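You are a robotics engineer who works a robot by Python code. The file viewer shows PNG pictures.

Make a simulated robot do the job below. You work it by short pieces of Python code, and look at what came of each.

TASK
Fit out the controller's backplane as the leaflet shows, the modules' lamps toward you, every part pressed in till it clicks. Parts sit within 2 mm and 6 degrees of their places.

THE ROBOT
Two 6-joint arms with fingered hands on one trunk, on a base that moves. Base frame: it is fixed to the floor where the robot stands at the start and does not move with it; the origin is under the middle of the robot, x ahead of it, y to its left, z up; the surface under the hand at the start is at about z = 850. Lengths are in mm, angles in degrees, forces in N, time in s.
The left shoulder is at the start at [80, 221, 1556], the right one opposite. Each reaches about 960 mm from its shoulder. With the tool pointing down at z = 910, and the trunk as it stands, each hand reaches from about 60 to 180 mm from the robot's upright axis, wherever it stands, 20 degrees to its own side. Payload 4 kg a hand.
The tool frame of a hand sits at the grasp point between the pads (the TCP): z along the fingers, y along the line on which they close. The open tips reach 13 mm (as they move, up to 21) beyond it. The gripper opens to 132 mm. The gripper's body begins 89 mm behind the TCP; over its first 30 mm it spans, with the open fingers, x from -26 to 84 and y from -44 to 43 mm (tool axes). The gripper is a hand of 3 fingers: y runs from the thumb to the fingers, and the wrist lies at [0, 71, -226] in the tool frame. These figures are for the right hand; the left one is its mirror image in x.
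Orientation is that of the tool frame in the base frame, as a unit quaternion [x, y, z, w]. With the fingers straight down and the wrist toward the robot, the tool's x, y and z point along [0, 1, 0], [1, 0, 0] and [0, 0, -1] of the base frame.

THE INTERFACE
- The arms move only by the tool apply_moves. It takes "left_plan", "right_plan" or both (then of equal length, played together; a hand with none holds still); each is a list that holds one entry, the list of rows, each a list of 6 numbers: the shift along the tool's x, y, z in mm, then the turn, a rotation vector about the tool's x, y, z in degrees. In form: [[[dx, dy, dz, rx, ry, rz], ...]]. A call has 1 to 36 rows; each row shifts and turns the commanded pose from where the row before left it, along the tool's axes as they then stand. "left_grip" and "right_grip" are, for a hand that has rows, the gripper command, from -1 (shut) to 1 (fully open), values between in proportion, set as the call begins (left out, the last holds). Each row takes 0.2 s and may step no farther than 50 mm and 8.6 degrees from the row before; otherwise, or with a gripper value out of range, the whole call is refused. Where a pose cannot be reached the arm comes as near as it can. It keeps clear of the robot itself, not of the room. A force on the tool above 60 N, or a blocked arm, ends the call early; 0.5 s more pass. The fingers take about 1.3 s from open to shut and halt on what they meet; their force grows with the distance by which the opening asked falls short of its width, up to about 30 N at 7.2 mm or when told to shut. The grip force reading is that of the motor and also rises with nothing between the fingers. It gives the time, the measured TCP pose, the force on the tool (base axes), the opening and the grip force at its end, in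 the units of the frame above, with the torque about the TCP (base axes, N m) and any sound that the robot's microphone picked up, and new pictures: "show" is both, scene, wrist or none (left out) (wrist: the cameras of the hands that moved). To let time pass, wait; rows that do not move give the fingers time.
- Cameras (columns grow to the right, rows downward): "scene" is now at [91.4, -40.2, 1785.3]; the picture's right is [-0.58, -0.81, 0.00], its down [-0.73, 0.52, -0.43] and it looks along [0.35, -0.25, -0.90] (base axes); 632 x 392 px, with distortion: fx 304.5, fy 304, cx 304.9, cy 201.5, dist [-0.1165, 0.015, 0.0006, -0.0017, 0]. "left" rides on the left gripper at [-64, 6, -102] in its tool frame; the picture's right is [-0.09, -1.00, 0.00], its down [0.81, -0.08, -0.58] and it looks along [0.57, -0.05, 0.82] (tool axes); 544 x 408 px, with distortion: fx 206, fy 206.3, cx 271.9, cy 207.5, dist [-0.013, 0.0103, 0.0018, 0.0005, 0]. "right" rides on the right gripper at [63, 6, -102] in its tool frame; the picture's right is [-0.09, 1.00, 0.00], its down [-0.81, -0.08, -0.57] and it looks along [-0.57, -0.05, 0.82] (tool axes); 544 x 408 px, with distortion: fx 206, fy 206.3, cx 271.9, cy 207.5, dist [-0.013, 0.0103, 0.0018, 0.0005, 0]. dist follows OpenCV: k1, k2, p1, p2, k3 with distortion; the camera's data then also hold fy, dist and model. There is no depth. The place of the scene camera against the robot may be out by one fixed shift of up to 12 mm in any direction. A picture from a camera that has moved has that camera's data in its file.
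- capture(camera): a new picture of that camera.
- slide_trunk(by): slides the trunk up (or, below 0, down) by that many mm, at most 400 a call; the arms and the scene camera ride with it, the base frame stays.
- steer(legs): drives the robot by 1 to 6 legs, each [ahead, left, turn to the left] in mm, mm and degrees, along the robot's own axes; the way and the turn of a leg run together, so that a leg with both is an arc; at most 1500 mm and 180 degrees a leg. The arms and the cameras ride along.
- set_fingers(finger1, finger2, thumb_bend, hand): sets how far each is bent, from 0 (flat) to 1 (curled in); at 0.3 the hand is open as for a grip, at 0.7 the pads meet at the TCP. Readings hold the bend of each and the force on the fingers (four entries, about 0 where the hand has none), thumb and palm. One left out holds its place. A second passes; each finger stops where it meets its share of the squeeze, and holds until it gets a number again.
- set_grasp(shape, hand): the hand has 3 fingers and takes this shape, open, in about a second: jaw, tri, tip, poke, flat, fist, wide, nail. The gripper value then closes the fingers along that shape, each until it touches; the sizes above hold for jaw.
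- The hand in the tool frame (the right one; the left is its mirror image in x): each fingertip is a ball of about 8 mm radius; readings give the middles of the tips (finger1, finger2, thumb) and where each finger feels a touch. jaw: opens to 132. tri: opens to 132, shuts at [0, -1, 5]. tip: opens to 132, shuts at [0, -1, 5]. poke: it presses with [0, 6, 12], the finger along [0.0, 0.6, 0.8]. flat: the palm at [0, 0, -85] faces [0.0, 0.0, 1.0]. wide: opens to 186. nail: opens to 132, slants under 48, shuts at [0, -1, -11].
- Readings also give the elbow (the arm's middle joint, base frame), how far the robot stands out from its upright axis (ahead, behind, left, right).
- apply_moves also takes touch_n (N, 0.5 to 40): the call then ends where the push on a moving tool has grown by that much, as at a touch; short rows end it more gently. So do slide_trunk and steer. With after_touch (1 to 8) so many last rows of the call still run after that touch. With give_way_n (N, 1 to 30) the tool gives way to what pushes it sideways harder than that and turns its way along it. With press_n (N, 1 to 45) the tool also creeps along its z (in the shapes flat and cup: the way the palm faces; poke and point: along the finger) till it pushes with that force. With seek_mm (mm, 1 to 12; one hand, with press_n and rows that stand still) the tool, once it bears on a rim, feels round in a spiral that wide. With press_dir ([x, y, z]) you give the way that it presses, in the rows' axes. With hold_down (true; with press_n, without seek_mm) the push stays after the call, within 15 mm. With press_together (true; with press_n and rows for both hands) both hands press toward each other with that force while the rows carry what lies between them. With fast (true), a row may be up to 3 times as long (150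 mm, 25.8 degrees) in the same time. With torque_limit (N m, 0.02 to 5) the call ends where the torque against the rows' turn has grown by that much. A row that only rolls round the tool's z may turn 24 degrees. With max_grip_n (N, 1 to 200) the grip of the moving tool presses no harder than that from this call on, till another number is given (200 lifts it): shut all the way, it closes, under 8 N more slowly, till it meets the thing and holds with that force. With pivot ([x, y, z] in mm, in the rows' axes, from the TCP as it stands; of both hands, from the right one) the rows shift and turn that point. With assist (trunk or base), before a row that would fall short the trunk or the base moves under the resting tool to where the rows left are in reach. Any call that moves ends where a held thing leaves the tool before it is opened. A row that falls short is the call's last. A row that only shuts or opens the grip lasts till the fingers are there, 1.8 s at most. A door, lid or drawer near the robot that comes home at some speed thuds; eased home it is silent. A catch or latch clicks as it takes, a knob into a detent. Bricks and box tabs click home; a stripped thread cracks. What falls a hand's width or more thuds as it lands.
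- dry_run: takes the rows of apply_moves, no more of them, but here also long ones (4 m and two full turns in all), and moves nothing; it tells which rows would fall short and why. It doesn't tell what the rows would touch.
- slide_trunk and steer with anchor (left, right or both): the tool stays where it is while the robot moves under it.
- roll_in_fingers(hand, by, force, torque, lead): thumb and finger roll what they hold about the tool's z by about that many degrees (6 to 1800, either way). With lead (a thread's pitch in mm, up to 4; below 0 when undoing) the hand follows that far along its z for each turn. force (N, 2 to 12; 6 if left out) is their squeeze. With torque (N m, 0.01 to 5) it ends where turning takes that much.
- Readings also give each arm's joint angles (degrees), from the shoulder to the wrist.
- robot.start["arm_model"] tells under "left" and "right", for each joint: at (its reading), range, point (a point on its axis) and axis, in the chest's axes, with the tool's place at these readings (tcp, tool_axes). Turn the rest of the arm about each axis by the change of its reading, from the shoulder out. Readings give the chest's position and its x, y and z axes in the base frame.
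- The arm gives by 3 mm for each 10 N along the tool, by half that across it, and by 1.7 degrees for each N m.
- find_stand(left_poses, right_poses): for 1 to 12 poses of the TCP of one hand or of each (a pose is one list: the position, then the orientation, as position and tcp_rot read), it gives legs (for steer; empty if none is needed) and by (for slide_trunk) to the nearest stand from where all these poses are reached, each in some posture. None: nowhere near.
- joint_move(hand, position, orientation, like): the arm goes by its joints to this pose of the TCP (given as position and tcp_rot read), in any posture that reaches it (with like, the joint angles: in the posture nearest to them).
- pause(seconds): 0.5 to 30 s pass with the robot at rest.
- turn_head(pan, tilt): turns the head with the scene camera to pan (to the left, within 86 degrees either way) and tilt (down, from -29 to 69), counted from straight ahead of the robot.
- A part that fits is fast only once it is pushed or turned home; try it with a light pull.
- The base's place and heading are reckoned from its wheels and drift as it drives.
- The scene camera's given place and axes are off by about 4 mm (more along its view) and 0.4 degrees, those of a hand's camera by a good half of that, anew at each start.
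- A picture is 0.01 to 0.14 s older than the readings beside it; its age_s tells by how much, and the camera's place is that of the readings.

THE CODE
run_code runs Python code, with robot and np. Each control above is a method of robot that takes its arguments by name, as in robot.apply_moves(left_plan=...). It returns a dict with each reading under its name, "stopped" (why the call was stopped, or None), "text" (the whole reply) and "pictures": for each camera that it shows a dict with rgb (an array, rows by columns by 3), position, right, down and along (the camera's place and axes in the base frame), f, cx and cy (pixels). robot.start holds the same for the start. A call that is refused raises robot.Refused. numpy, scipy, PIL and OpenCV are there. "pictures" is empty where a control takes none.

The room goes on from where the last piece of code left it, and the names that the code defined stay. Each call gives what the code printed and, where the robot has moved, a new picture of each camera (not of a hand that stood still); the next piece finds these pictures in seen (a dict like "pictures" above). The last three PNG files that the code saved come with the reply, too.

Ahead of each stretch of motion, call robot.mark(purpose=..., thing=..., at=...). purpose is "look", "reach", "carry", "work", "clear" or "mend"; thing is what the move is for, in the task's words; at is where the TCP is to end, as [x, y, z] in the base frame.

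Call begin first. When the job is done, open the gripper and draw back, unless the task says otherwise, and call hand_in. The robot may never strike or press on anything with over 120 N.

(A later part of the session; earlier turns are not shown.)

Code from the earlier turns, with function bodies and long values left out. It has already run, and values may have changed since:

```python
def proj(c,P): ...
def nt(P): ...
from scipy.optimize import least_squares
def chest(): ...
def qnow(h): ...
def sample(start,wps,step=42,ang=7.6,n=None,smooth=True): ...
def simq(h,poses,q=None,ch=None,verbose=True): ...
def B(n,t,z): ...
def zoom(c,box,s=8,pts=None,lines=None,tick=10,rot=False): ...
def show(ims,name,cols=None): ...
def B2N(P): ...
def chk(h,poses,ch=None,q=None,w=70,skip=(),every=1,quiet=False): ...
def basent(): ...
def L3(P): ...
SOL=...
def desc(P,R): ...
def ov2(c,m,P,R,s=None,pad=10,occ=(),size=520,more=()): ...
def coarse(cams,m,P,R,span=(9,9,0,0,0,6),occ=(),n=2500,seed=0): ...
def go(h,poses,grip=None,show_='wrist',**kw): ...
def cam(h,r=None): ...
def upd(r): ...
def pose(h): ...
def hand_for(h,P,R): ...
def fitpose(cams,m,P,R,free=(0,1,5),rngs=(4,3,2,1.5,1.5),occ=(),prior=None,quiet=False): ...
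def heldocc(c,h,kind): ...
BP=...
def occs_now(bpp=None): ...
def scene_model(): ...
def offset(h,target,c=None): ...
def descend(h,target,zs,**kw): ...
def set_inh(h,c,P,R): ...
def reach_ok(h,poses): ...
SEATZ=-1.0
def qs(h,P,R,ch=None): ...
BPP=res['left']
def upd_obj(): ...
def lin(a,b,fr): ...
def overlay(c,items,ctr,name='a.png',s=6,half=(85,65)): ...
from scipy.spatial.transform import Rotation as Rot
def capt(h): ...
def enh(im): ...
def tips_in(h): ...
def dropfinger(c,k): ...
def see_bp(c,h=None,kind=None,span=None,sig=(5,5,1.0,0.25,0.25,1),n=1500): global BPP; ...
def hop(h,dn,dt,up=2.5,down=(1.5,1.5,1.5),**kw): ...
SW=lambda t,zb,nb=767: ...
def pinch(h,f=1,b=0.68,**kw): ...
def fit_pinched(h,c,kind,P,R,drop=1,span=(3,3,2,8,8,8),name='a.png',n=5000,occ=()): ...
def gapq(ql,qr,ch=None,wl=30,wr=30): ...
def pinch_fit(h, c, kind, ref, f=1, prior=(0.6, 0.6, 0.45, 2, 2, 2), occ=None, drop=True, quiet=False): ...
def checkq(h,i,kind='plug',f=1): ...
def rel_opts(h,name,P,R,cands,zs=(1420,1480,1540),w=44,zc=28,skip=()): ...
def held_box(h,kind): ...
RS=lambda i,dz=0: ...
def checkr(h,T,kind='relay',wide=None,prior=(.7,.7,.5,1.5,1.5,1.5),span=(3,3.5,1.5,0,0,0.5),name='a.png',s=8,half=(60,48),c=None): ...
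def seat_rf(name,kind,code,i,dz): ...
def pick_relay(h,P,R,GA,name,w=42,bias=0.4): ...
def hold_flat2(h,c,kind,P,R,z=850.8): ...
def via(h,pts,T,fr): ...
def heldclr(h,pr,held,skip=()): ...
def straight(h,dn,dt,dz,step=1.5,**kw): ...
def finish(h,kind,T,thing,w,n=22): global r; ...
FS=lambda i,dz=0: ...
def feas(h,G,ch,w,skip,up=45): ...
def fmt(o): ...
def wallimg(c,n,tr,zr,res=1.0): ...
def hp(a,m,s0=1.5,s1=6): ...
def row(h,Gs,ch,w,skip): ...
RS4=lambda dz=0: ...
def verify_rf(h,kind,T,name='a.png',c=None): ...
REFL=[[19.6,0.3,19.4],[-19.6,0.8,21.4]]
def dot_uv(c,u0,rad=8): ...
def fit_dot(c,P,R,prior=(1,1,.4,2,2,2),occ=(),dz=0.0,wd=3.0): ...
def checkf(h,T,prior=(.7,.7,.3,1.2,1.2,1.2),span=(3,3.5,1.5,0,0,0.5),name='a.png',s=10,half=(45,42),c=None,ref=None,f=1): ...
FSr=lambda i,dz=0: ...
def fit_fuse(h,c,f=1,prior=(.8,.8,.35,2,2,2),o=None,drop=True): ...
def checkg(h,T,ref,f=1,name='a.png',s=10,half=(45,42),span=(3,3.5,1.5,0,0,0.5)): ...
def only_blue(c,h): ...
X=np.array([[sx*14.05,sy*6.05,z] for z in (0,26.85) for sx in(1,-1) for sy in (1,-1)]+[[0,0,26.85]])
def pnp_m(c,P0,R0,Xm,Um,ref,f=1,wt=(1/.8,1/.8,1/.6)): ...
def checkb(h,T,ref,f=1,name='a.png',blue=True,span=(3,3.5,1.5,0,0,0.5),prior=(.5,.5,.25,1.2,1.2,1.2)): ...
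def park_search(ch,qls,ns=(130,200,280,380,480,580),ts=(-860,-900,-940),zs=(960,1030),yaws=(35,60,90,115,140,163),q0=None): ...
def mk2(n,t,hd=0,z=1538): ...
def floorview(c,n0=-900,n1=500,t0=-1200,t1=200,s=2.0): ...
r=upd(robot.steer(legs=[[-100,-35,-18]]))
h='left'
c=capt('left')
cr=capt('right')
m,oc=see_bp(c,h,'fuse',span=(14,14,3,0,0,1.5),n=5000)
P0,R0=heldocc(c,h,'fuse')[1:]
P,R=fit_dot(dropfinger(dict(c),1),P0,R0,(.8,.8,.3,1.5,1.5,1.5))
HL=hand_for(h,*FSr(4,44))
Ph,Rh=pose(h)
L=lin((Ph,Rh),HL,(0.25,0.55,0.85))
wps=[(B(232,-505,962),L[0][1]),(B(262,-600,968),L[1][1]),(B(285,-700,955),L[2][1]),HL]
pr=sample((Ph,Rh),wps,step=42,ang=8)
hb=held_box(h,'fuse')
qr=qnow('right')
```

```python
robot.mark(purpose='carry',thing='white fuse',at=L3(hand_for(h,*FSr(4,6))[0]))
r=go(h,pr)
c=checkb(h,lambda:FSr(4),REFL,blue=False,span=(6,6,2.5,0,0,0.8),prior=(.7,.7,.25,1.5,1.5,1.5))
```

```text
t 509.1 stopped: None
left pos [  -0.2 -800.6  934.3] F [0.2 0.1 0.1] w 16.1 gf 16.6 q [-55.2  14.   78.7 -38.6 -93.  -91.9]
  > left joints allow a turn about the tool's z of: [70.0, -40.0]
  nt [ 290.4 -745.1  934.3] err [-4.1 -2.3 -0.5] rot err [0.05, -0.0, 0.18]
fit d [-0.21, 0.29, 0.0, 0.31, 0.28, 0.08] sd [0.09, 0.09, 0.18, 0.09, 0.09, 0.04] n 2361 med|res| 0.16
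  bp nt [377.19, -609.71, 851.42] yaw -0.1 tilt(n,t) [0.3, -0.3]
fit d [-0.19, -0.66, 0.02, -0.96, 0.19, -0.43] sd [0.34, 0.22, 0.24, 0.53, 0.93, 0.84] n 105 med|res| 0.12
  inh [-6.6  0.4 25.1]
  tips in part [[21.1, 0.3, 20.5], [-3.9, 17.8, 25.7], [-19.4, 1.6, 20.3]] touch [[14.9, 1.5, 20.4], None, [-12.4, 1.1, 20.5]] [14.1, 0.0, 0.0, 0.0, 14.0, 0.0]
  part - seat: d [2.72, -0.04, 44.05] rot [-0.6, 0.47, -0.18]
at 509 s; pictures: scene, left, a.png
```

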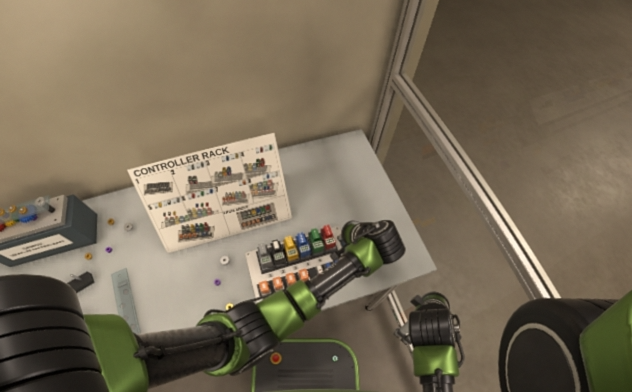

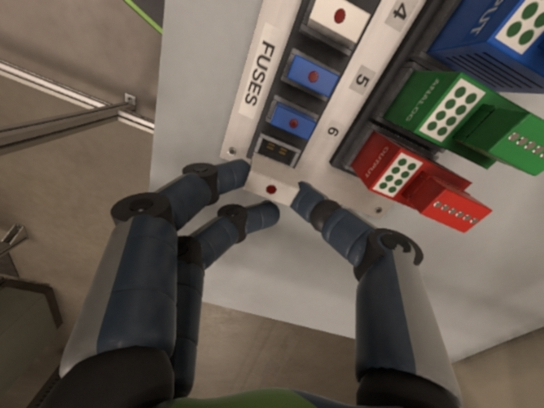

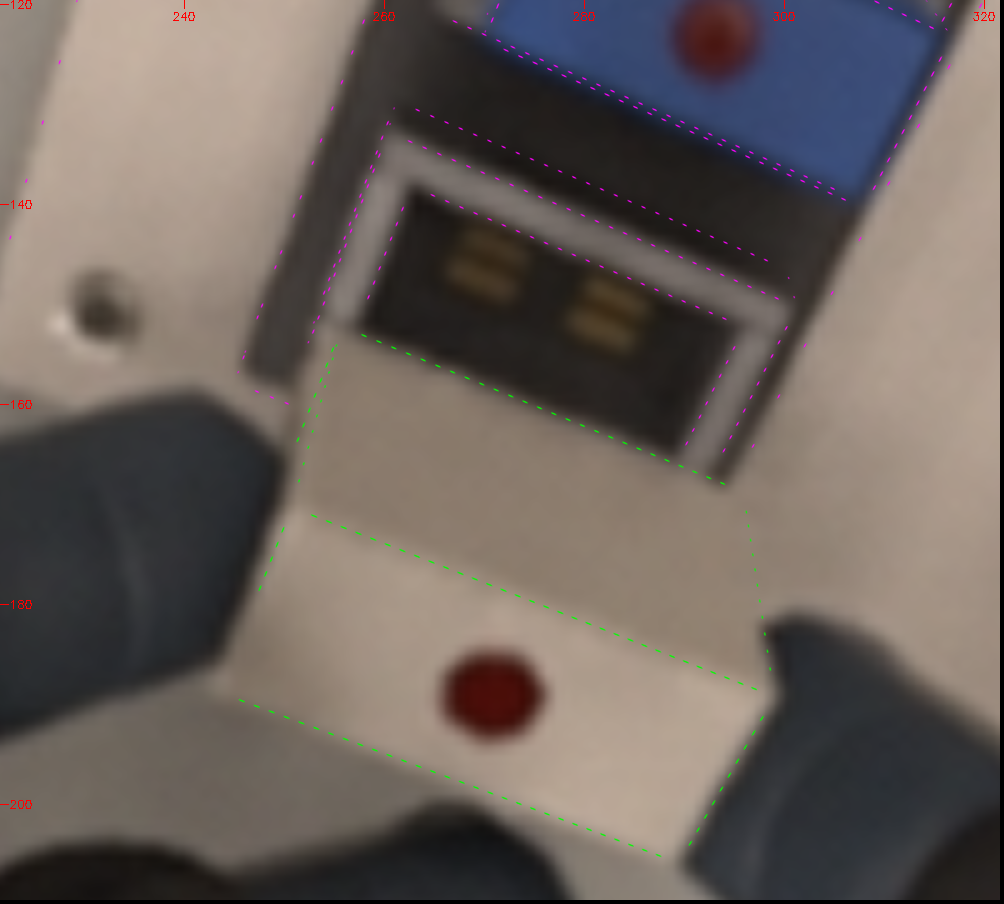

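```python
o=occs_now()+[(SOL['bp'],*BPP)]
P,R=fit_dot(dropfinger(dict(c),1),*heldocc(c,h,'fuse')[1:],(.5,.5,.2,1,1,1),o);set_inh(h,c,P,R);offset(h,FSr(4),c)
r=descend(h,FSr(4),[34,24,17,14.5,14])
c=checkb(h,lambda:FSr(4),REFL,blue=False,prior=(.3,.3,.2,.8,.8,.8))
```

```text
dot fit [-0.01, -0.09, 0.04, -0.34, 0.22, 0.05] dot res [ 0.1 -0.1] med 0.15
  inh [-6.7  0.4 25.1]
  part - seat: d [2.71, -0.13, 44.09] rot [-0.94, 0.69, -0.14]
t 511.3 stopped: None
left pos [   3.8 -800.4  904.1] F [ 0.9 -0.4  1. ] w 16.1 gf 16.8 q [-54.2  14.2  73.8 -37.6 -88.2 -89.4]
  > left joints allow a turn about the tool's z of: [70.0, -60.0]
  nt [ 294.1 -744.5  904.7] err [0.8 0.1 0.5] rot err [0.04, 0.14, -0.06]
fit d [0.1, -0.11, -0.13, -0.09, 0.0, -0.05] sd [0.09, 0.08, 0.13, 0.07, 0.09, 0.04] n 2259 med|res| 0.16
  bp nt [377.26, -610.58, 851.15] yaw -0.0 tilt(n,t) [0.0, 0.1]
fit d [-0.0, 0.19, 0.06, 0.55, -0.04, -0.01] sd [0.22, 0.16, 0.19, 0.37, 0.59, 0.57] n 103 med|res| 0.15
  inh [-6.5  0.4 25. ]
  tips in part [[21.1, 0.2, 20.5], [-4.0, 17.8, 25.5], [-19.5, 1.5, 20.2]] touch [[14.8, 0.8, 20.3], None, [-13.3, 1.2, 21.2]] [13.9, 0.0, 0.1, 0.1, 14.0, 0.0]
  part - seat: d [-0.57, -0.77, 14.29] rot [0.1, -0.46, -0.18]
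at 511 s; pictures: scene, left, a.png
```

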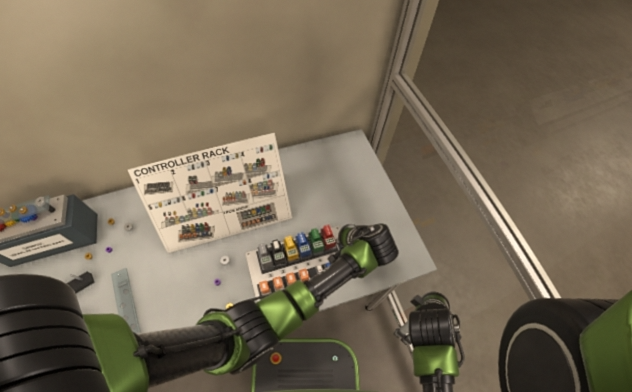

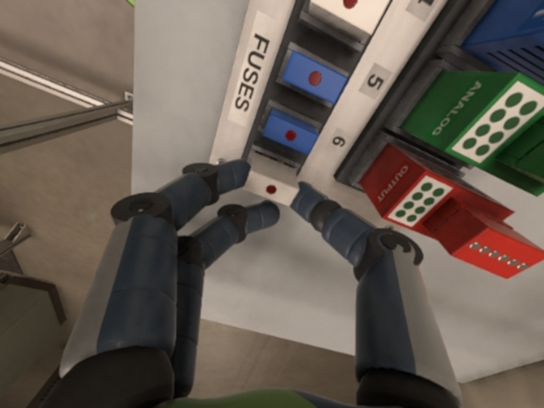

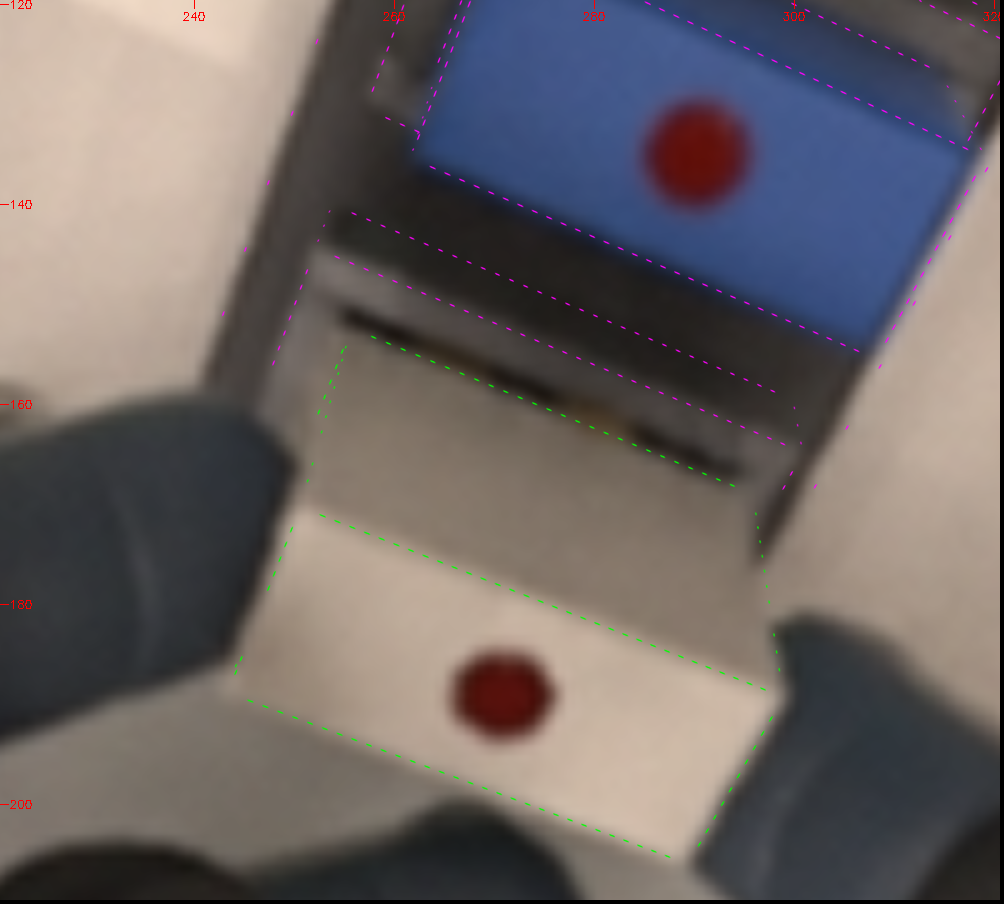

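```python
r=straight(h,-0.35,-0.55,8.8)
c=checkb(h,lambda:FSr(4),REFL,blue=False,prior=(.3,.3,.2,.8,.8,.8))
```

```text
t 513.2 stopped: None
left pos [   4.3 -800.6  898.7] F [-1.3 -0.2  2.9] w 16.1 gf 16.5 q [-54.2  14.4  72.4 -37.6 -87.3 -88.7]
  > left joints allow a turn about the tool's z of: [70.0, -60.0]
  nt [ 294.4 -743.9  898.9] err [0.7 1.2 2.9] rot err [0.0, 0.02, -0.03]
  F nt [-1.1 -0.7  2.9] [0.0, 0.0, 0.0] [[-12.7, 21.3, 5.3], [11.5, 2.8, -0.5], [0.7, -17.0, 4.2]] [15.1, 0.1, 0.0, 0.0, 14.0, 0.0]
fit d [0.04, 0.01, -0.06, 0.01, 0.06, -0.02] sd [0.09, 0.09, 0.14, 0.08, 0.09, 0.04] n 2215 med|res| 0.18
  bp nt [377.41, -609.54, 851.49] yaw 0.1 tilt(n,t) [0.1, -0.0]
fit d [-0.05, 0.26, 0.08, -0.81, -0.02, -0.19] sd [0.22, 0.23, 0.19, 0.5, 0.59, 0.6] n 77 med|res| 0.07
  inh [-6.2  0.5 25. ]
  tips in part [[21.1, -0.2, 20.4], [-4.0, 17.1, 25.7], [-19.4, 0.9, 20.1]] touch [[14.5, 1.0, 20.7], None, [-12.4, -0.1, 20.8]] [15.1, 0.1, 0.0, 0.0, 14.0, 0.0]
  part - seat: d [-0.58, -0.26, 8.33] rot [-0.6, -0.44, -0.48]
at 513 s; pictures: scene, left, a.png
```

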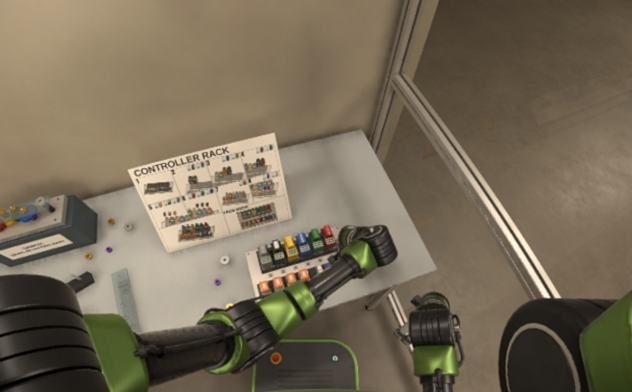

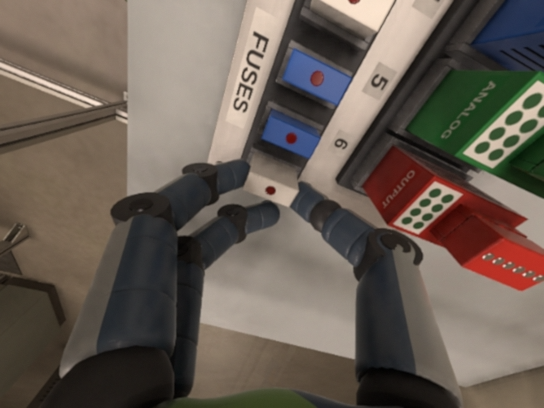

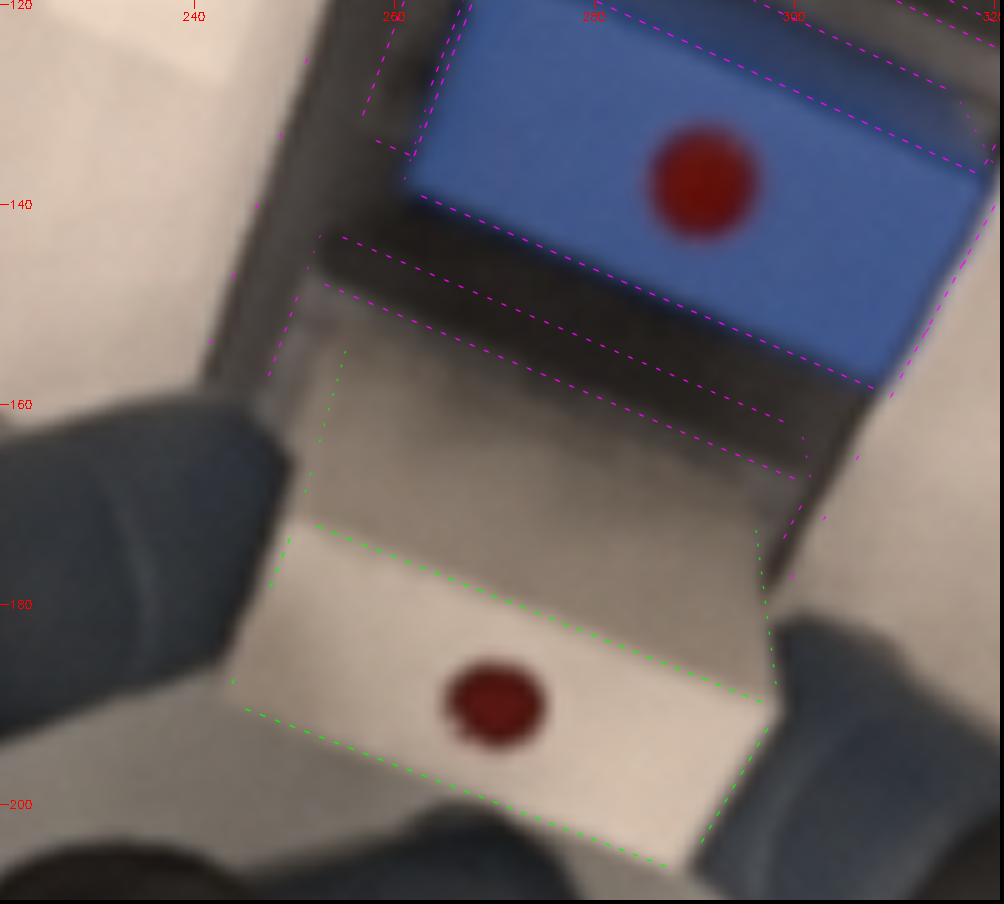

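```python
def stretch(im,lo,hi): return np.clip((im.astype(float)-lo)/(hi-lo)*255,0,255).astype(np.uint8)
cs=[capt('left') for _ in range(4)];av=np.mean([np.asarray(x['rgb']).astype(float) for x in cs],0)
d=dict(cs[0]);d['rgb']=av
show([stretch(zoom(d,(238,132,312,200),13,tick=10),25,150)],'a.png')
cr=capt('right');u=proj(cr,FS(4,10)[0])[0];print(u)
show([zoom(cr,(u[0]-30,u[1]-30,u[0]+60,u[1]+35),11,tick=10)],'b.png')
```

```text
[266.7 292.6]
at 513 s; pictures: a.png, b.png
```

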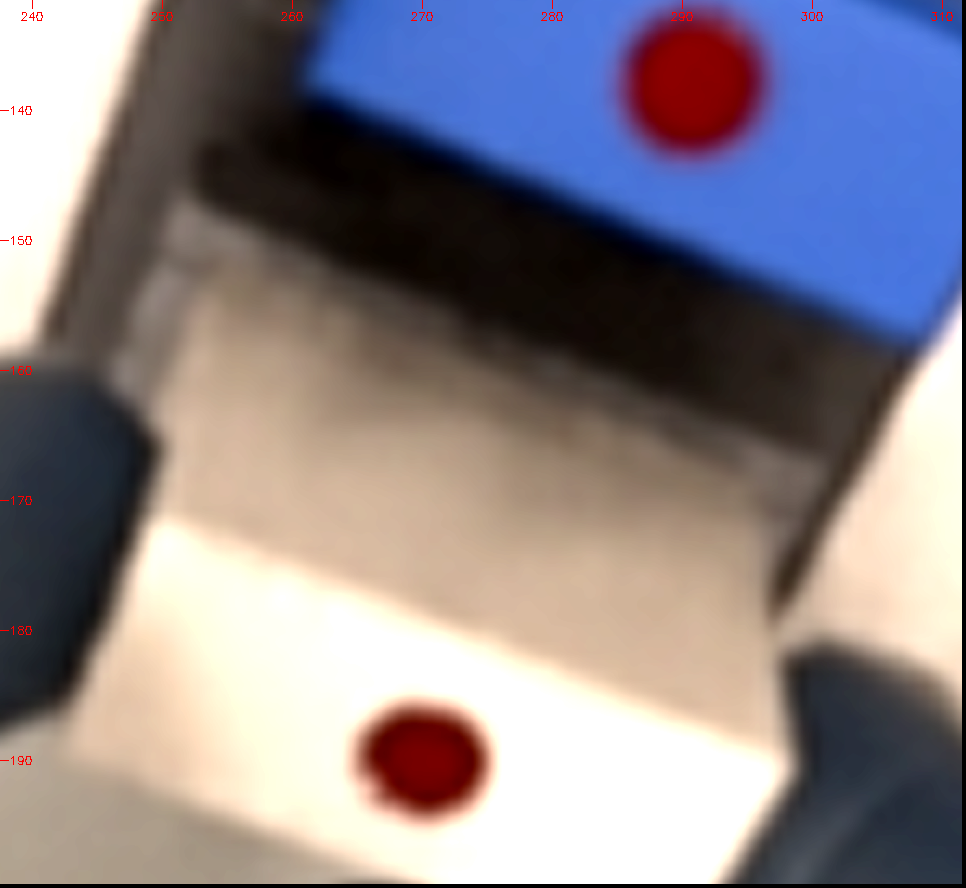

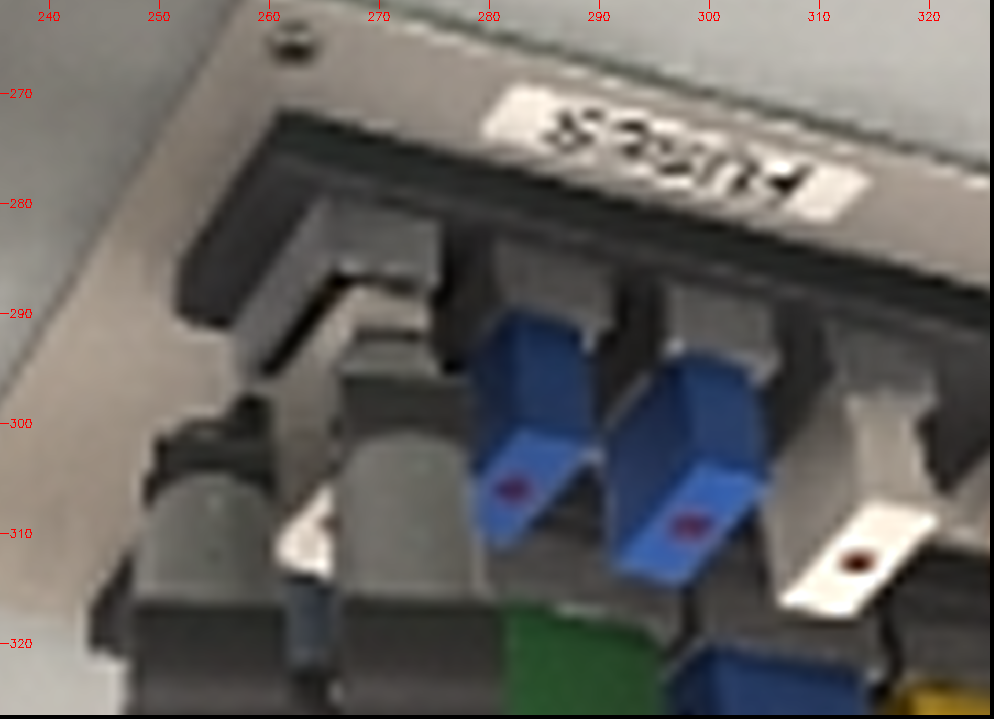

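```python
P0,R0=heldocc(c,h,'fuse')[1:];T=FSr(4)
XL=np.array([[14.05,-6.05,0],[-14.05,-6.05,0],[14.05,-6.05,26.85],[-14.05,-6.05,26.85],[14.05,6.05,26.85],[0,0,26.85]])
UL=np.array([[254.3,150.8],[295.3,167.8],[249.7,171.2],[298.5,190.3],[242.2,189.6],[270.2,190.0]])
PR=lambda x:(P0+R0@x[:3],R0@Rot.from_rotvec(np.radians(x[3:])).as_matrix())
def fn(x):
    P,R=PR(x);e=(P+R@[0,-6.05,0]-T[0])@T[1]
    return np.r_[((proj(c,XL@R.T+P)-UL)/np.array([.6,.6,.4,.4,.4,.25])[:,None]).ravel(),(e[2]-10.2)/0.2]
s=least_squares(fn,np.zeros(6));P,R=PR(s.x);print(s.x.round(2),s.fun.round(1))
set_inh(h,c,P,R);tips_in(h);offset(h,T,c)
# cross-check from the right camera
bpL=BPP;Pr,Rr=coarse([cr],scene_model(),*BPP,(8,8,4,0,0,1),[],n=3000);Pr,Rr=fitpose([cr],scene_model(),Pr,Rr,range(6),(2,1.5,1.2),[],prior=(5,5,3,.5,.5,1));print(desc(Pr,Rr))
Rel=(bpL[1].T@(P-bpL[0]),bpL[1].T@R);Pf,Rf=Pr+Rr@Rel[0],Rr@Rel[1]
overlay(cr,[('fuse',Pf,Rf,[],(0,255,0)),(scene_model(),Pr,Rr,[],(255,0,255))],Pf+[0,0,10],'b.png',s=14,half=(35,28))
```

```text
[ 1.2 -1.6  1.6 -1.5 -1.6 -0.6] [ 0.2  0.1 -0.2 -0.  -0.2  0.2  0.   0.1 -0.1 -0.1  0.2 -0.2  0. ]
  inh [-8.1  1.2 23.4]
  tips in part [[20.4, 1.0, 18.2], [-4.7, 18.0, 24.7], [-20.2, 1.8, 19.1]] touch [[13.8, 2.2, 18.7], None, [-13.1, 0.8, 19.5]] [15.1, 0.1, 0.0, 0.0, 14.0, 0.0]
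  part - seat: d [0.63, -1.81, 9.98] rot [-2.11, -2.06, -1.06]
fit d [-0.92, -1.34, 0.82, -0.08, -0.2, -0.3] sd [0.59, 0.46, 0.3, 0.13, 0.19, 0.14] n 1588 med|res| 0.16
nt [376.53, -612.23, 851.6] yaw -0.2 tilt(n,t) [-0.1, 0.1]
at 513 s; pictures: b.png
```

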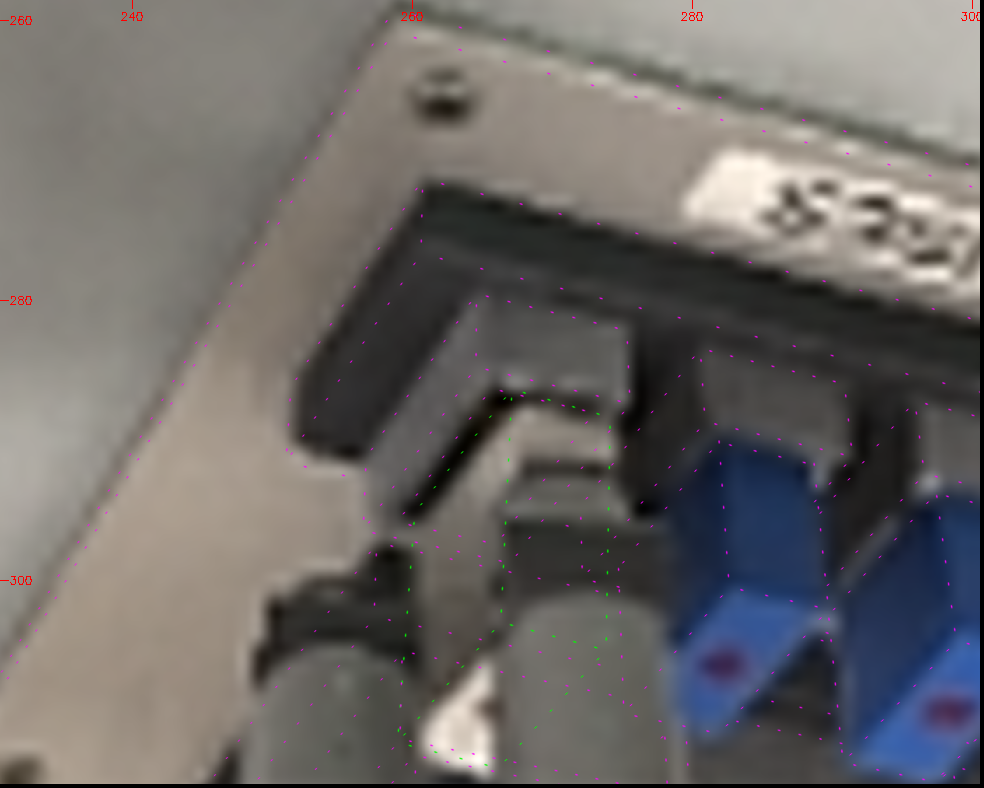

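```python
robot.mark(purpose='mend',thing='white fuse',at=L3(hand_for(h,*FSr(4,6))[0]))
r=hop(h,0.0,-1.55,up=2.0,down=(1.3,)*7,touch_n=5)
c=cam(h,r);m,oc=see_bp(c,h,'fuse',span=(3,3.5,1.5,0,0,0.5));offset(h,FSr(4),c)
show([stretch(zoom(c,(238,132,312,200),13,tick=10),25,150)],'a.png')
cr=capt('right');show([zoom(cr,(237,262,327,327),11,tick=10)],'b.png')
```

```text
t 515.2 stopped: stopped in row 7 (left hand): the force on the tool changed by as much as was asked; the commanded pose now lies on the row's line, as far along as the tool got
left pos [   3.7 -803.2  899.1] F [-0.8 -0.1  2.9] w 16.2 gf 17.2 q [-54.3  14.8  71.7 -37.7 -87.2 -88.5]
  > left joints allow a turn about the tool's z of: [70.0, -70.0]
  > stopped in row 7 (left hand): the force on the tool changed by as much as was asked; the commanded pose now lies on the row's line, as far along as the tool got
  nt [ 295.1 -746.4  898.4] err [ 0.7 -0.9  6.6] rot err [0.04, -0.05, 0.05]
  F nt [-0.7 -0.4  2.9]
fit d [0.05, -0.14, -0.37, -0.14, 0.14, -0.05] sd [0.08, 0.06, 0.12, 0.07, 0.09, 0.03] n 2217 med|res| 0.14
  bp nt [378.02, -610.12, 851.28] yaw -0.0 tilt(n,t) [0.1, 0.1]
  part - seat: d [0.42, 0.26, 9.24] rot [-2.31, -1.94, -0.93]
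at 515 s; pictures: scene, a.png, b.png
```

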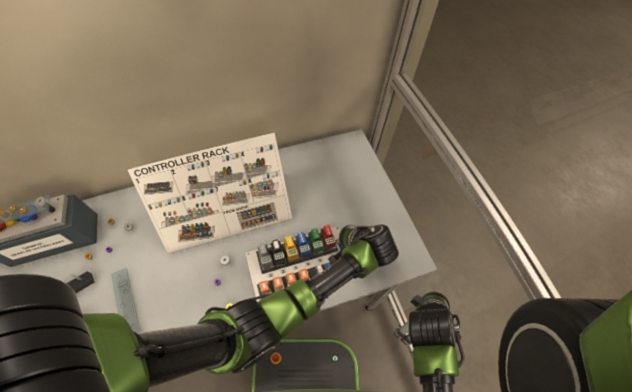

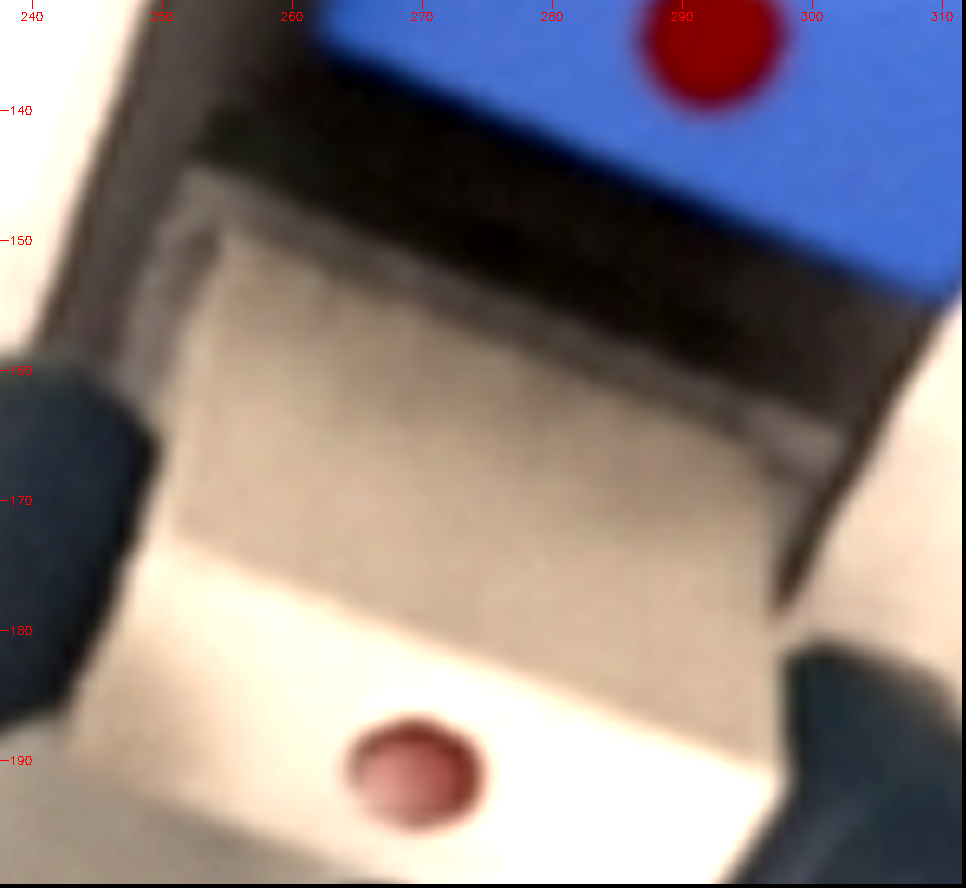

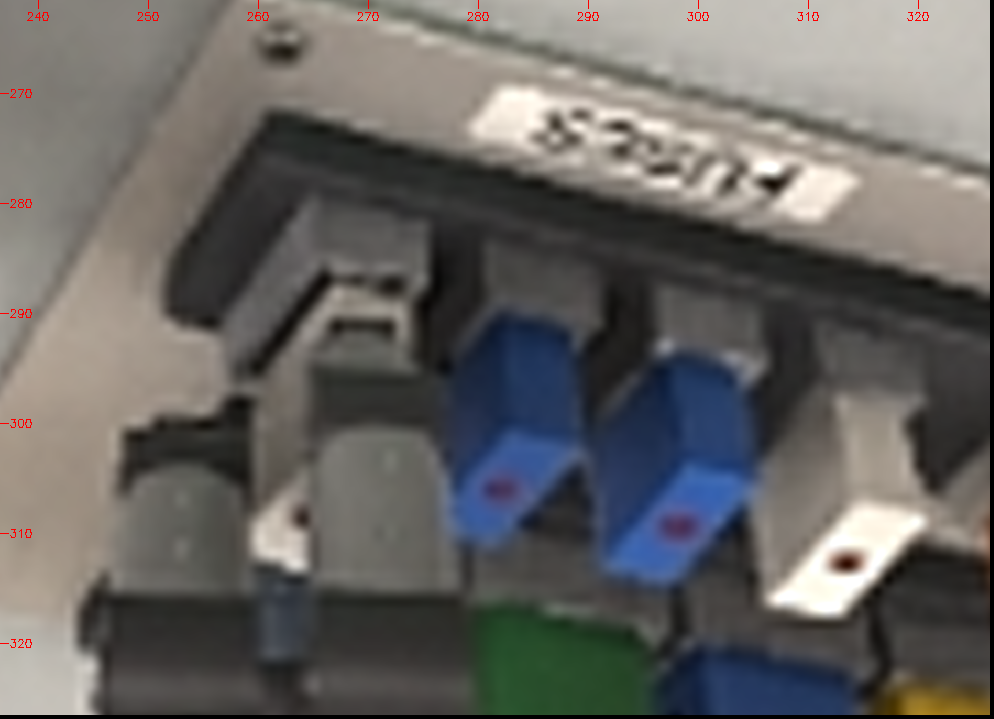

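```python
cs=[capt('left') for _ in range(5)];cA=dict(cs[0]);cA['rgb']=np.mean([np.asarray(x['rgb']).astype(float) for x in cs],0);cA.pop('G',None)
cs=[capt('right') for _ in range(5)];cB=dict(cs[0]);cB['rgb']=np.mean([np.asarray(x['rgb']).astype(float) for x in cs],0);cB.pop('G',None)
m,oc=see_bp(cA,h,'fuse')
T=FSr(4);print({k:v for k,v in BP.items()},SEATZ)
Pr,Rr=fitpose([cB],scene_model(),Pr,Rr,range(6),(2,1.5,1.2,1.2),[],prior=(5,5,3,.5,.5,1));print(desc(Pr,Rr))
def rect(hx,hy,z): return np.array([[hx,hy,z],[hx,-hy,z],[-hx,-hy,z],[-hx,hy,z]])
def lines(c,W,col): u=proj(c,W);return [(u[i],u[(i+1)%4],col) for i in range(4)]
toB=lambda W:(W-BPP[0])@BPP[1]@Rr.T+Pr
Wi=rect(14.35,6.35,10.2)@T[1].T+T[0]
print(proj(cA,Wi).round(1),proj(cB,toB(Wi)).round(1))
a=stretch(zoom(cA,(238,132,312,212),12,tick=10),25,170)
a2=zoom(dict(cA,rgb=stretch(cA['rgb'],25,170)),(238,132,312,212),12,tick=10,lines=lines(cA,Wi,(255,0,255)))
show([a,a2],'a.png')
b=zoom(dict(cB,rgb=stretch(cB['rgb'],10,190)),(250,275,290,320),20,tick=5)
b2=zoom(dict(cB,rgb=stretch(cB['rgb'],10,190)),(250,275,290,320),20,tick=5,lines=lines(cB,toB(Wi),(255,0,255)))
show([b,b2],'b.png')
```

```text
fit d [-0.03, 0.01, -0.19, 0.02, 0.14, -0.0] sd [0.09, 0.07, 0.13, 0.07, 0.11, 0.03] n 2230 med|res| 0.12
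  bp nt [378.02, -610.06, 850.37] yaw -0.0 tilt(n,t) [0.1, -0.0]
{'pl_L': np.float64(178.21637584961437), 'pl_W': np.float64(318.5178135107673), 'pl_x': np.float64(-42.000363325839174), 'pl_y': np.float64(-0.009417351006750046), 'pl_h': np.float64(5.103129172747949), 'ms_L': np.float64(75.32035249397323), 'ms_W': np.float64(249.4666378605441), 'ms_h': np.float64(15.114347154814482), 'rs_L': np.float64(43.44022293949257), 'rs_W': np.float64(293.6017501961371), 'rs_y': np.float64(0.008525416773556725), 'm_L': np.float64(62.88344486016588), 'm_W': np.float64(36.88637765442281), 'm_w': np.float64(3.0031439817517462), 'm_h': np.float64(26.494246642146475), 'm_p': 40, 'r_x': np.float64(-87.07231173890499), 'r_y': np.float64(125.06832633772522), 'r_p': 40, 'r_L': np.float64(34.711553281908934), 'r_W': np.float64(28.926714498242855), 'r_w': np.float64(3.421270389774842), 'r_h': np.float64(22.129245531123427), 'f_y': np.float64(-44.90553444188259), 'f_p': 28, 'f_L': np.float64(34.54285487687722), 'f_W': np.float64(18.688722286586806), 'f_w': np.float64(3.085586369839042), 'f_h': np.float64(24.472517319314743)} -1.0
fit d [0.34, 0.13, 0.03, -0.02, -0.15, -0.01] sd [0.6, 0.48, 0.3, 0.13, 0.19, 0.15] n 1593 med|res| 0.17
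nt [376.87, -612.1, 851.63] yaw -0.2 tilt(n,t) [-0.3, 0.1]
[[248.1 167.3]
 [254.8 149.8]
 [296.6 167.1]
 [288.2 183.1]] [[265.6 286.1]
 [273.  287.9]
 [266.  297.4]
 [258.8 295.8]]
at 515 s; pictures: a.png, b.png
```

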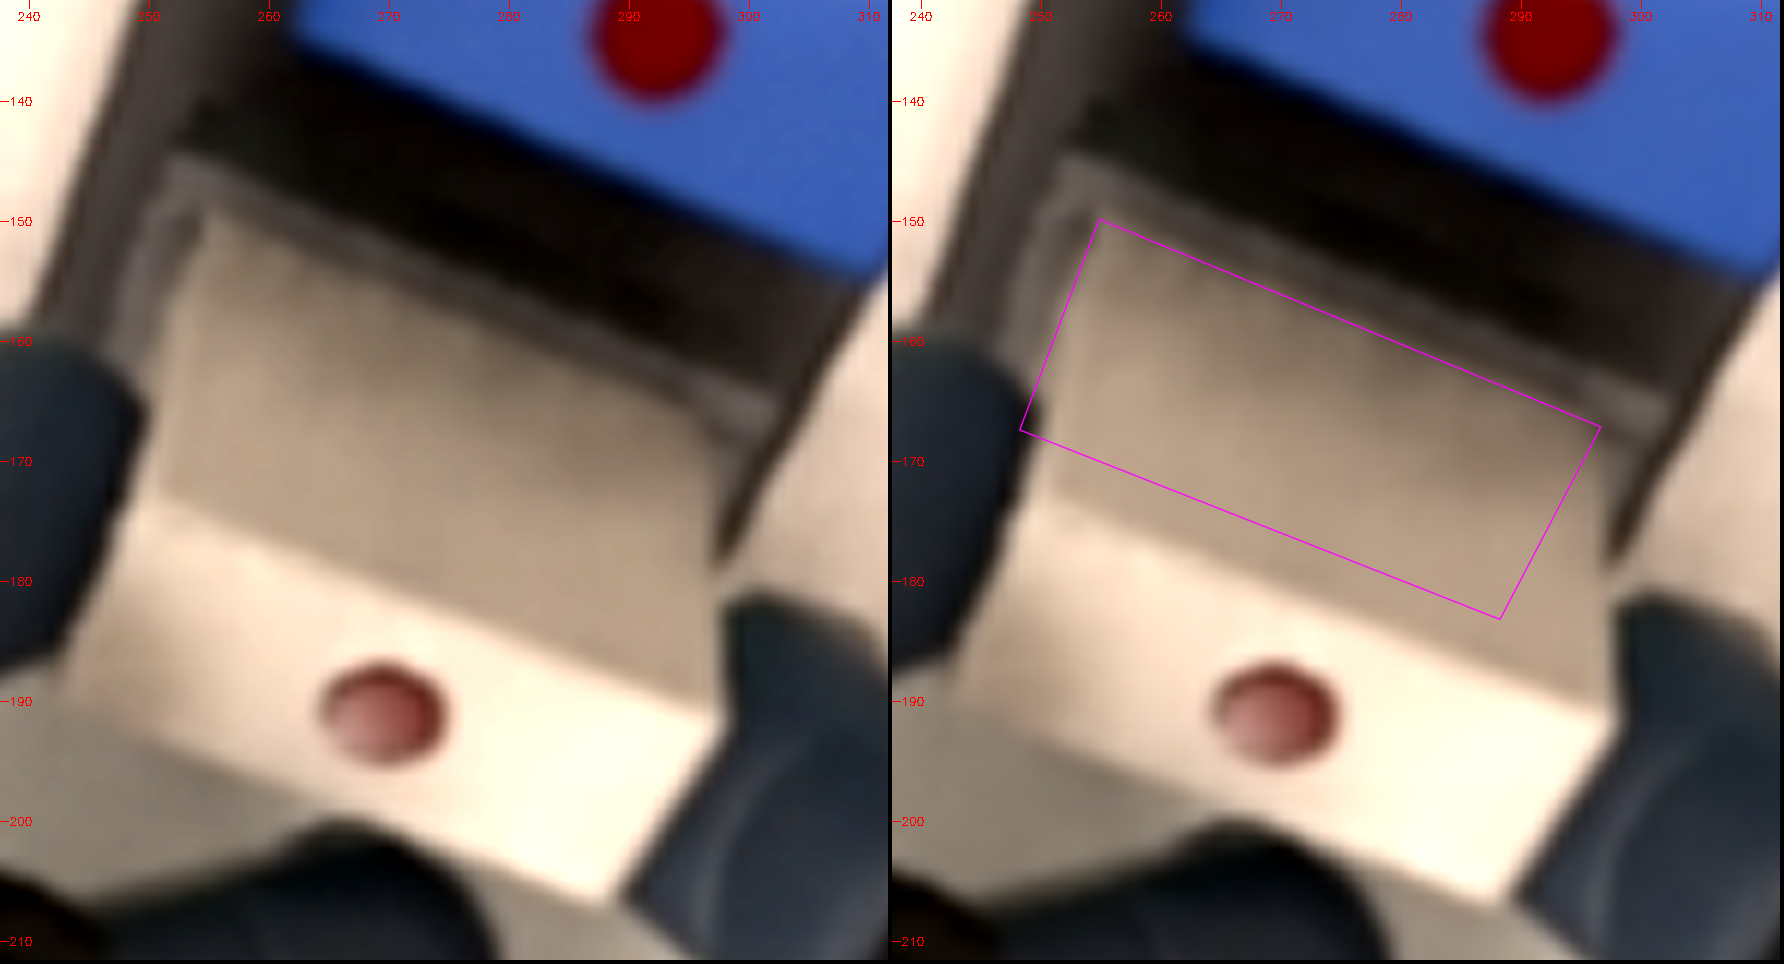

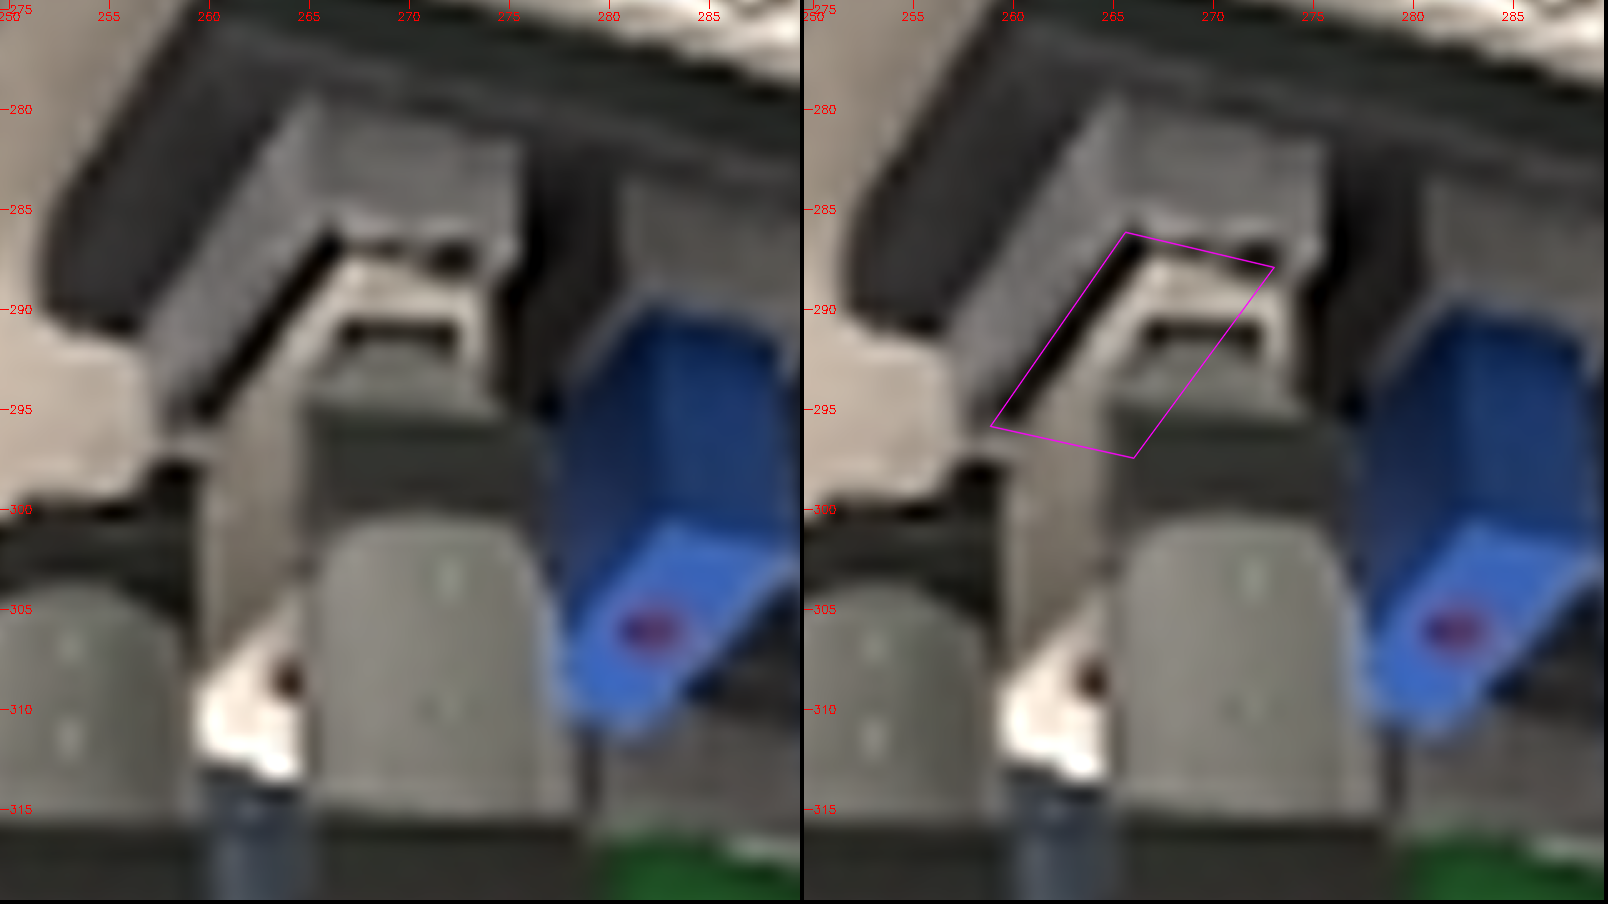

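```python
P0,R0=heldocc(cA,h,'fuse')[1:]
XL=np.array([[14.05,-6.05,0],[-14.05,-6.05,0],[14.05,-6.05,26.85],[-14.05,-6.05,26.85],[14.05,6.05,26.85],[-14.05,6.05,26.85],[0,0,26.85]])
UL=np.array([[254.9,149.0],[295.9,166.2],[250.0,172.3],[298.0,191.3],[242.0,190.5],[288.5,207.7],[269.5,191.0]]);SL_=np.array([.4,.5,.6,.4,.7,.5,.25])
XR=np.array([[14.05,6.05,0],[14.05,-6.05,0],[-14.05,6.05,0],[-14.05,6.05,26.85],[0,0,26.85]])
UR=np.array([[266.7,287.3],[274.0,289.0],[259.7,296.5],[259.2,309.5],[264.2,308.5]]);SR_=np.array([.35,.4,.5,.4,.35])
PR=lambda x:(P0+R0@x[:3],R0@Rot.from_rotvec(np.radians(x[3:6])).as_matrix())
def fn(x):
    P,R=PR(x)
    return np.r_[((proj(cA,XL@R.T+P)-UL)/SL_[:,None]).ravel(),((proj(cB,toB(XR@R.T+P))+x[6:8]-UR)/SR_[:,None]).ravel(),x[6:8]/0.2]
s=least_squares(fn,np.zeros(8));P,R=PR(s.x);print(s.x.round(2),s.fun.round(1));print('sd',np.sqrt(np.diag(np.linalg.inv(s.jac.T@s.jac))).round(2))
set_inh(h,cA,P,R);tips_in(h);offset(h,T,cA)
print(((rect(14.05,6.05,0)@R.T+P-T[0])@T[1]).round(2))
```

```text
[ 0.2 -1.5  0.3 -4.3 -0.3 -0.   0.1 -0. ] [-0.2  0.2  0.3  0.  -1.6  0.8  0.1  0.9 -0.3 -0.6 -0.8 -1.7  1.1 -0.5  0.5 -2.2 -0.3  0.1  0.6 -2.4 -4.2  4.8  1.6 -0.   0.8 -0.2]
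sd [0.2 0.2 0.3 0.5 0.5 0.6 0.1 0.2]
  inh [-9.6  1.  23. ]
  tips in part [[20.3, 1.2, 17.9], [-4.8, 17.6, 25.8], [-20.3, 1.9, 19.1]] touch [[14.2, 2.0, 18.5], None, [-13.8, 0.8, 19.4]] [15.7, 0.0, 0.0, 0.1, 14.7, 0.1]
  part - seat: d [0.57, -1.25, 10.9] rot [-6.46, -2.22, -0.99]
[[ 14.7   4.5  10.8]
 [ 14.5  -7.5  12.1]
 [-13.6  -7.   11. ]
 [-13.3   5.    9.7]]
at 515 s; pictures: none, as the robot has not moved
```

```python
XR=XR[[0,1,2,4]];UR=UR[[0,1,2,4]];SR_=SR_[[0,1,2,4]]
s=least_squares(fn,np.zeros(8));P,R=PR(s.x);print(s.x.round(2),s.fun.round(1));print('sd',np.sqrt(np.diag(np.linalg.inv(s.jac.T@s.jac))).round(2))
set_inh(h,cA,P,R);tips_in(h);offset(h,T,cA)
print(((rect(14.05,6.05,0)@R.T+P-T[0])@T[1]).round(2))
```

```text
[ 0.2 -1.6  0.7 -4.1 -0.1 -0.  -0.1  0.1] [-0.1  0.4  0.5  0.4 -1.8  0.6  0.3  1.2 -0.5 -0.6 -0.7 -1.3  1.  -0.3 -0.  -1.3 -0.7  0.9  0.2 -1.6  1.3  1.  -0.4  0.4]
sd [0.2 0.2 0.3 0.6 0.5 0.6 0.2 0.2]
  inh [-9.6  0.9 22.6]
  tips in part [[20.3, 1.4, 17.6], [-4.9, 17.8, 25.3], [-20.3, 2.1, 18.7]] touch [[14.2, 2.2, 18.2], None, [-13.9, 1.0, 19.0]] [15.7, 0.0, 0.0, 0.1, 14.7, 0.1]
  part - seat: d [0.55, -1.32, 11.27] rot [-6.23, -2.02, -1.01]
[[ 14.7   4.5  11.1]
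 [ 14.5  -7.6  12.4]
 [-13.6  -7.1  11.4]
 [-13.4   4.9  10.1]]
at 515 s; pictures: none, as the robot has not moved
```

```python
Ph,Rh=pose(h);G=hand_for(h,*FSr(4,13.2));print(nt(G[0]),qs(h,*G))
L=lin((Ph,Rh),G,(0.0,0.5,1.0))
ps=[(Ph+[0,0,1.8],Rh),(L[1][0]+[0,0,1.2],L[1][1]),G]
r=go(h,ps);print(B2N(np.array(r['left_force'])))
def avg(h,n=5):
    cs=[capt(h) for _ in range(n)];d=dict(cs[0]);d['rgb']=np.mean([np.asarray(x['rgb']).astype(float) for x in cs],0);d.pop('G',None);return d
def twoview():
    global cA,cB,Pr,Rr,T
    cA=avg('left');cB=avg('right');see_bp(cA,h,'fuse',span=(3,3.5,1.5,0,0,0.5));T=FSr(4);offset(h,T,cA)
    Pr,Rr=fitpose([cB],scene_model(),Pr,Rr,range(6),(2,1.5,1.2,1.2),[],prior=(5,5,3,.5,.5,1),quiet=True)
    Wi=rect(14.35,6.35,10.36)@T[1].T+T[0];P,R=heldocc(cA,h,'fuse')[1:];Wb=rect(14.05,6.05,0)@R.T+P;Wt=rect(14.05,6.05,26.85)@R.T+P
    d=dict(cA,rgb=stretch(cA['rgb'],25,170));box=(238,132,312,212)
    show([zoom(d,box,12,tick=10),zoom(d,box,12,tick=10,lines=lines(cA,Wi,(255,0,255))+lines(cA,Wb,(0,255,0))+lines(cA,Wt,(0,255,0)))],'a.png')
    d=dict(cB,rgb=stretch(cB['rgb'],10,190));box=(250,275,290,320)
    show([zoom(d,box,20,tick=5),zoom(d,box,20,tick=5,lines=lines(cB,toB(Wi),(255,0,255))+lines(cB,toB(Wb),(0,255,0))+lines(cB,toB(Wt),(0,255,0)))],'b.png')
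twoview()
```

```text
[ 295.  -745.1  901.3] [array([-53.8,  10.9,  77.1, -37.7, -83.6, -84.9])]
t 516.2 stopped: None
left pos [   4.3 -800.6  901. ] F [0.6 0.6 0.6] w 16.0 gf 16.1 q [-54.2  10.3  78.1 -37.9 -84.  -85. ]
  > left joints allow a turn about the tool's z of: [70.0, -70.0]
  nt [ 294.9 -743.7  900.6] err [-0.   1.4 -0.7] rot err [0.18, 0.02, -0.22]
[0.3 0.8 0.6]
Traceback (most recent call last):
  File "code188", line 5, in see_bp
    if span: P,R=coarse([c],m,P,R,span,oc,n=n)
                 ~~~~~~^^^^^^^^^^^^^^^^^^^^^^^
  File "code36", line 8, in coarse
    m=SOL[m] if isinstance(m,str) else m;S=[(c,)+samples(c,m,P,R,occ,2.5) for c in cams];S=[s for s in S if len(s[1])];span=np.array(span,float);rng=np.random.default_rng(seed)
                                                 ~~~~~~~^^^^^^^^^^^^^^^^^
  File "code35", line 44, in samples
    for a,b in medges(m,eye):
               ~~~~~~^^^^^^^
  File "code35", line 18, in medges
    if eye[2]>z: E+=rect(L,W,z,cx,cy)
                    ~~~~^^^^^^^^^^^^^
TypeError: rect() takes 3 positional arguments but 5 were given
at 516 s; pictures: scene, left
```

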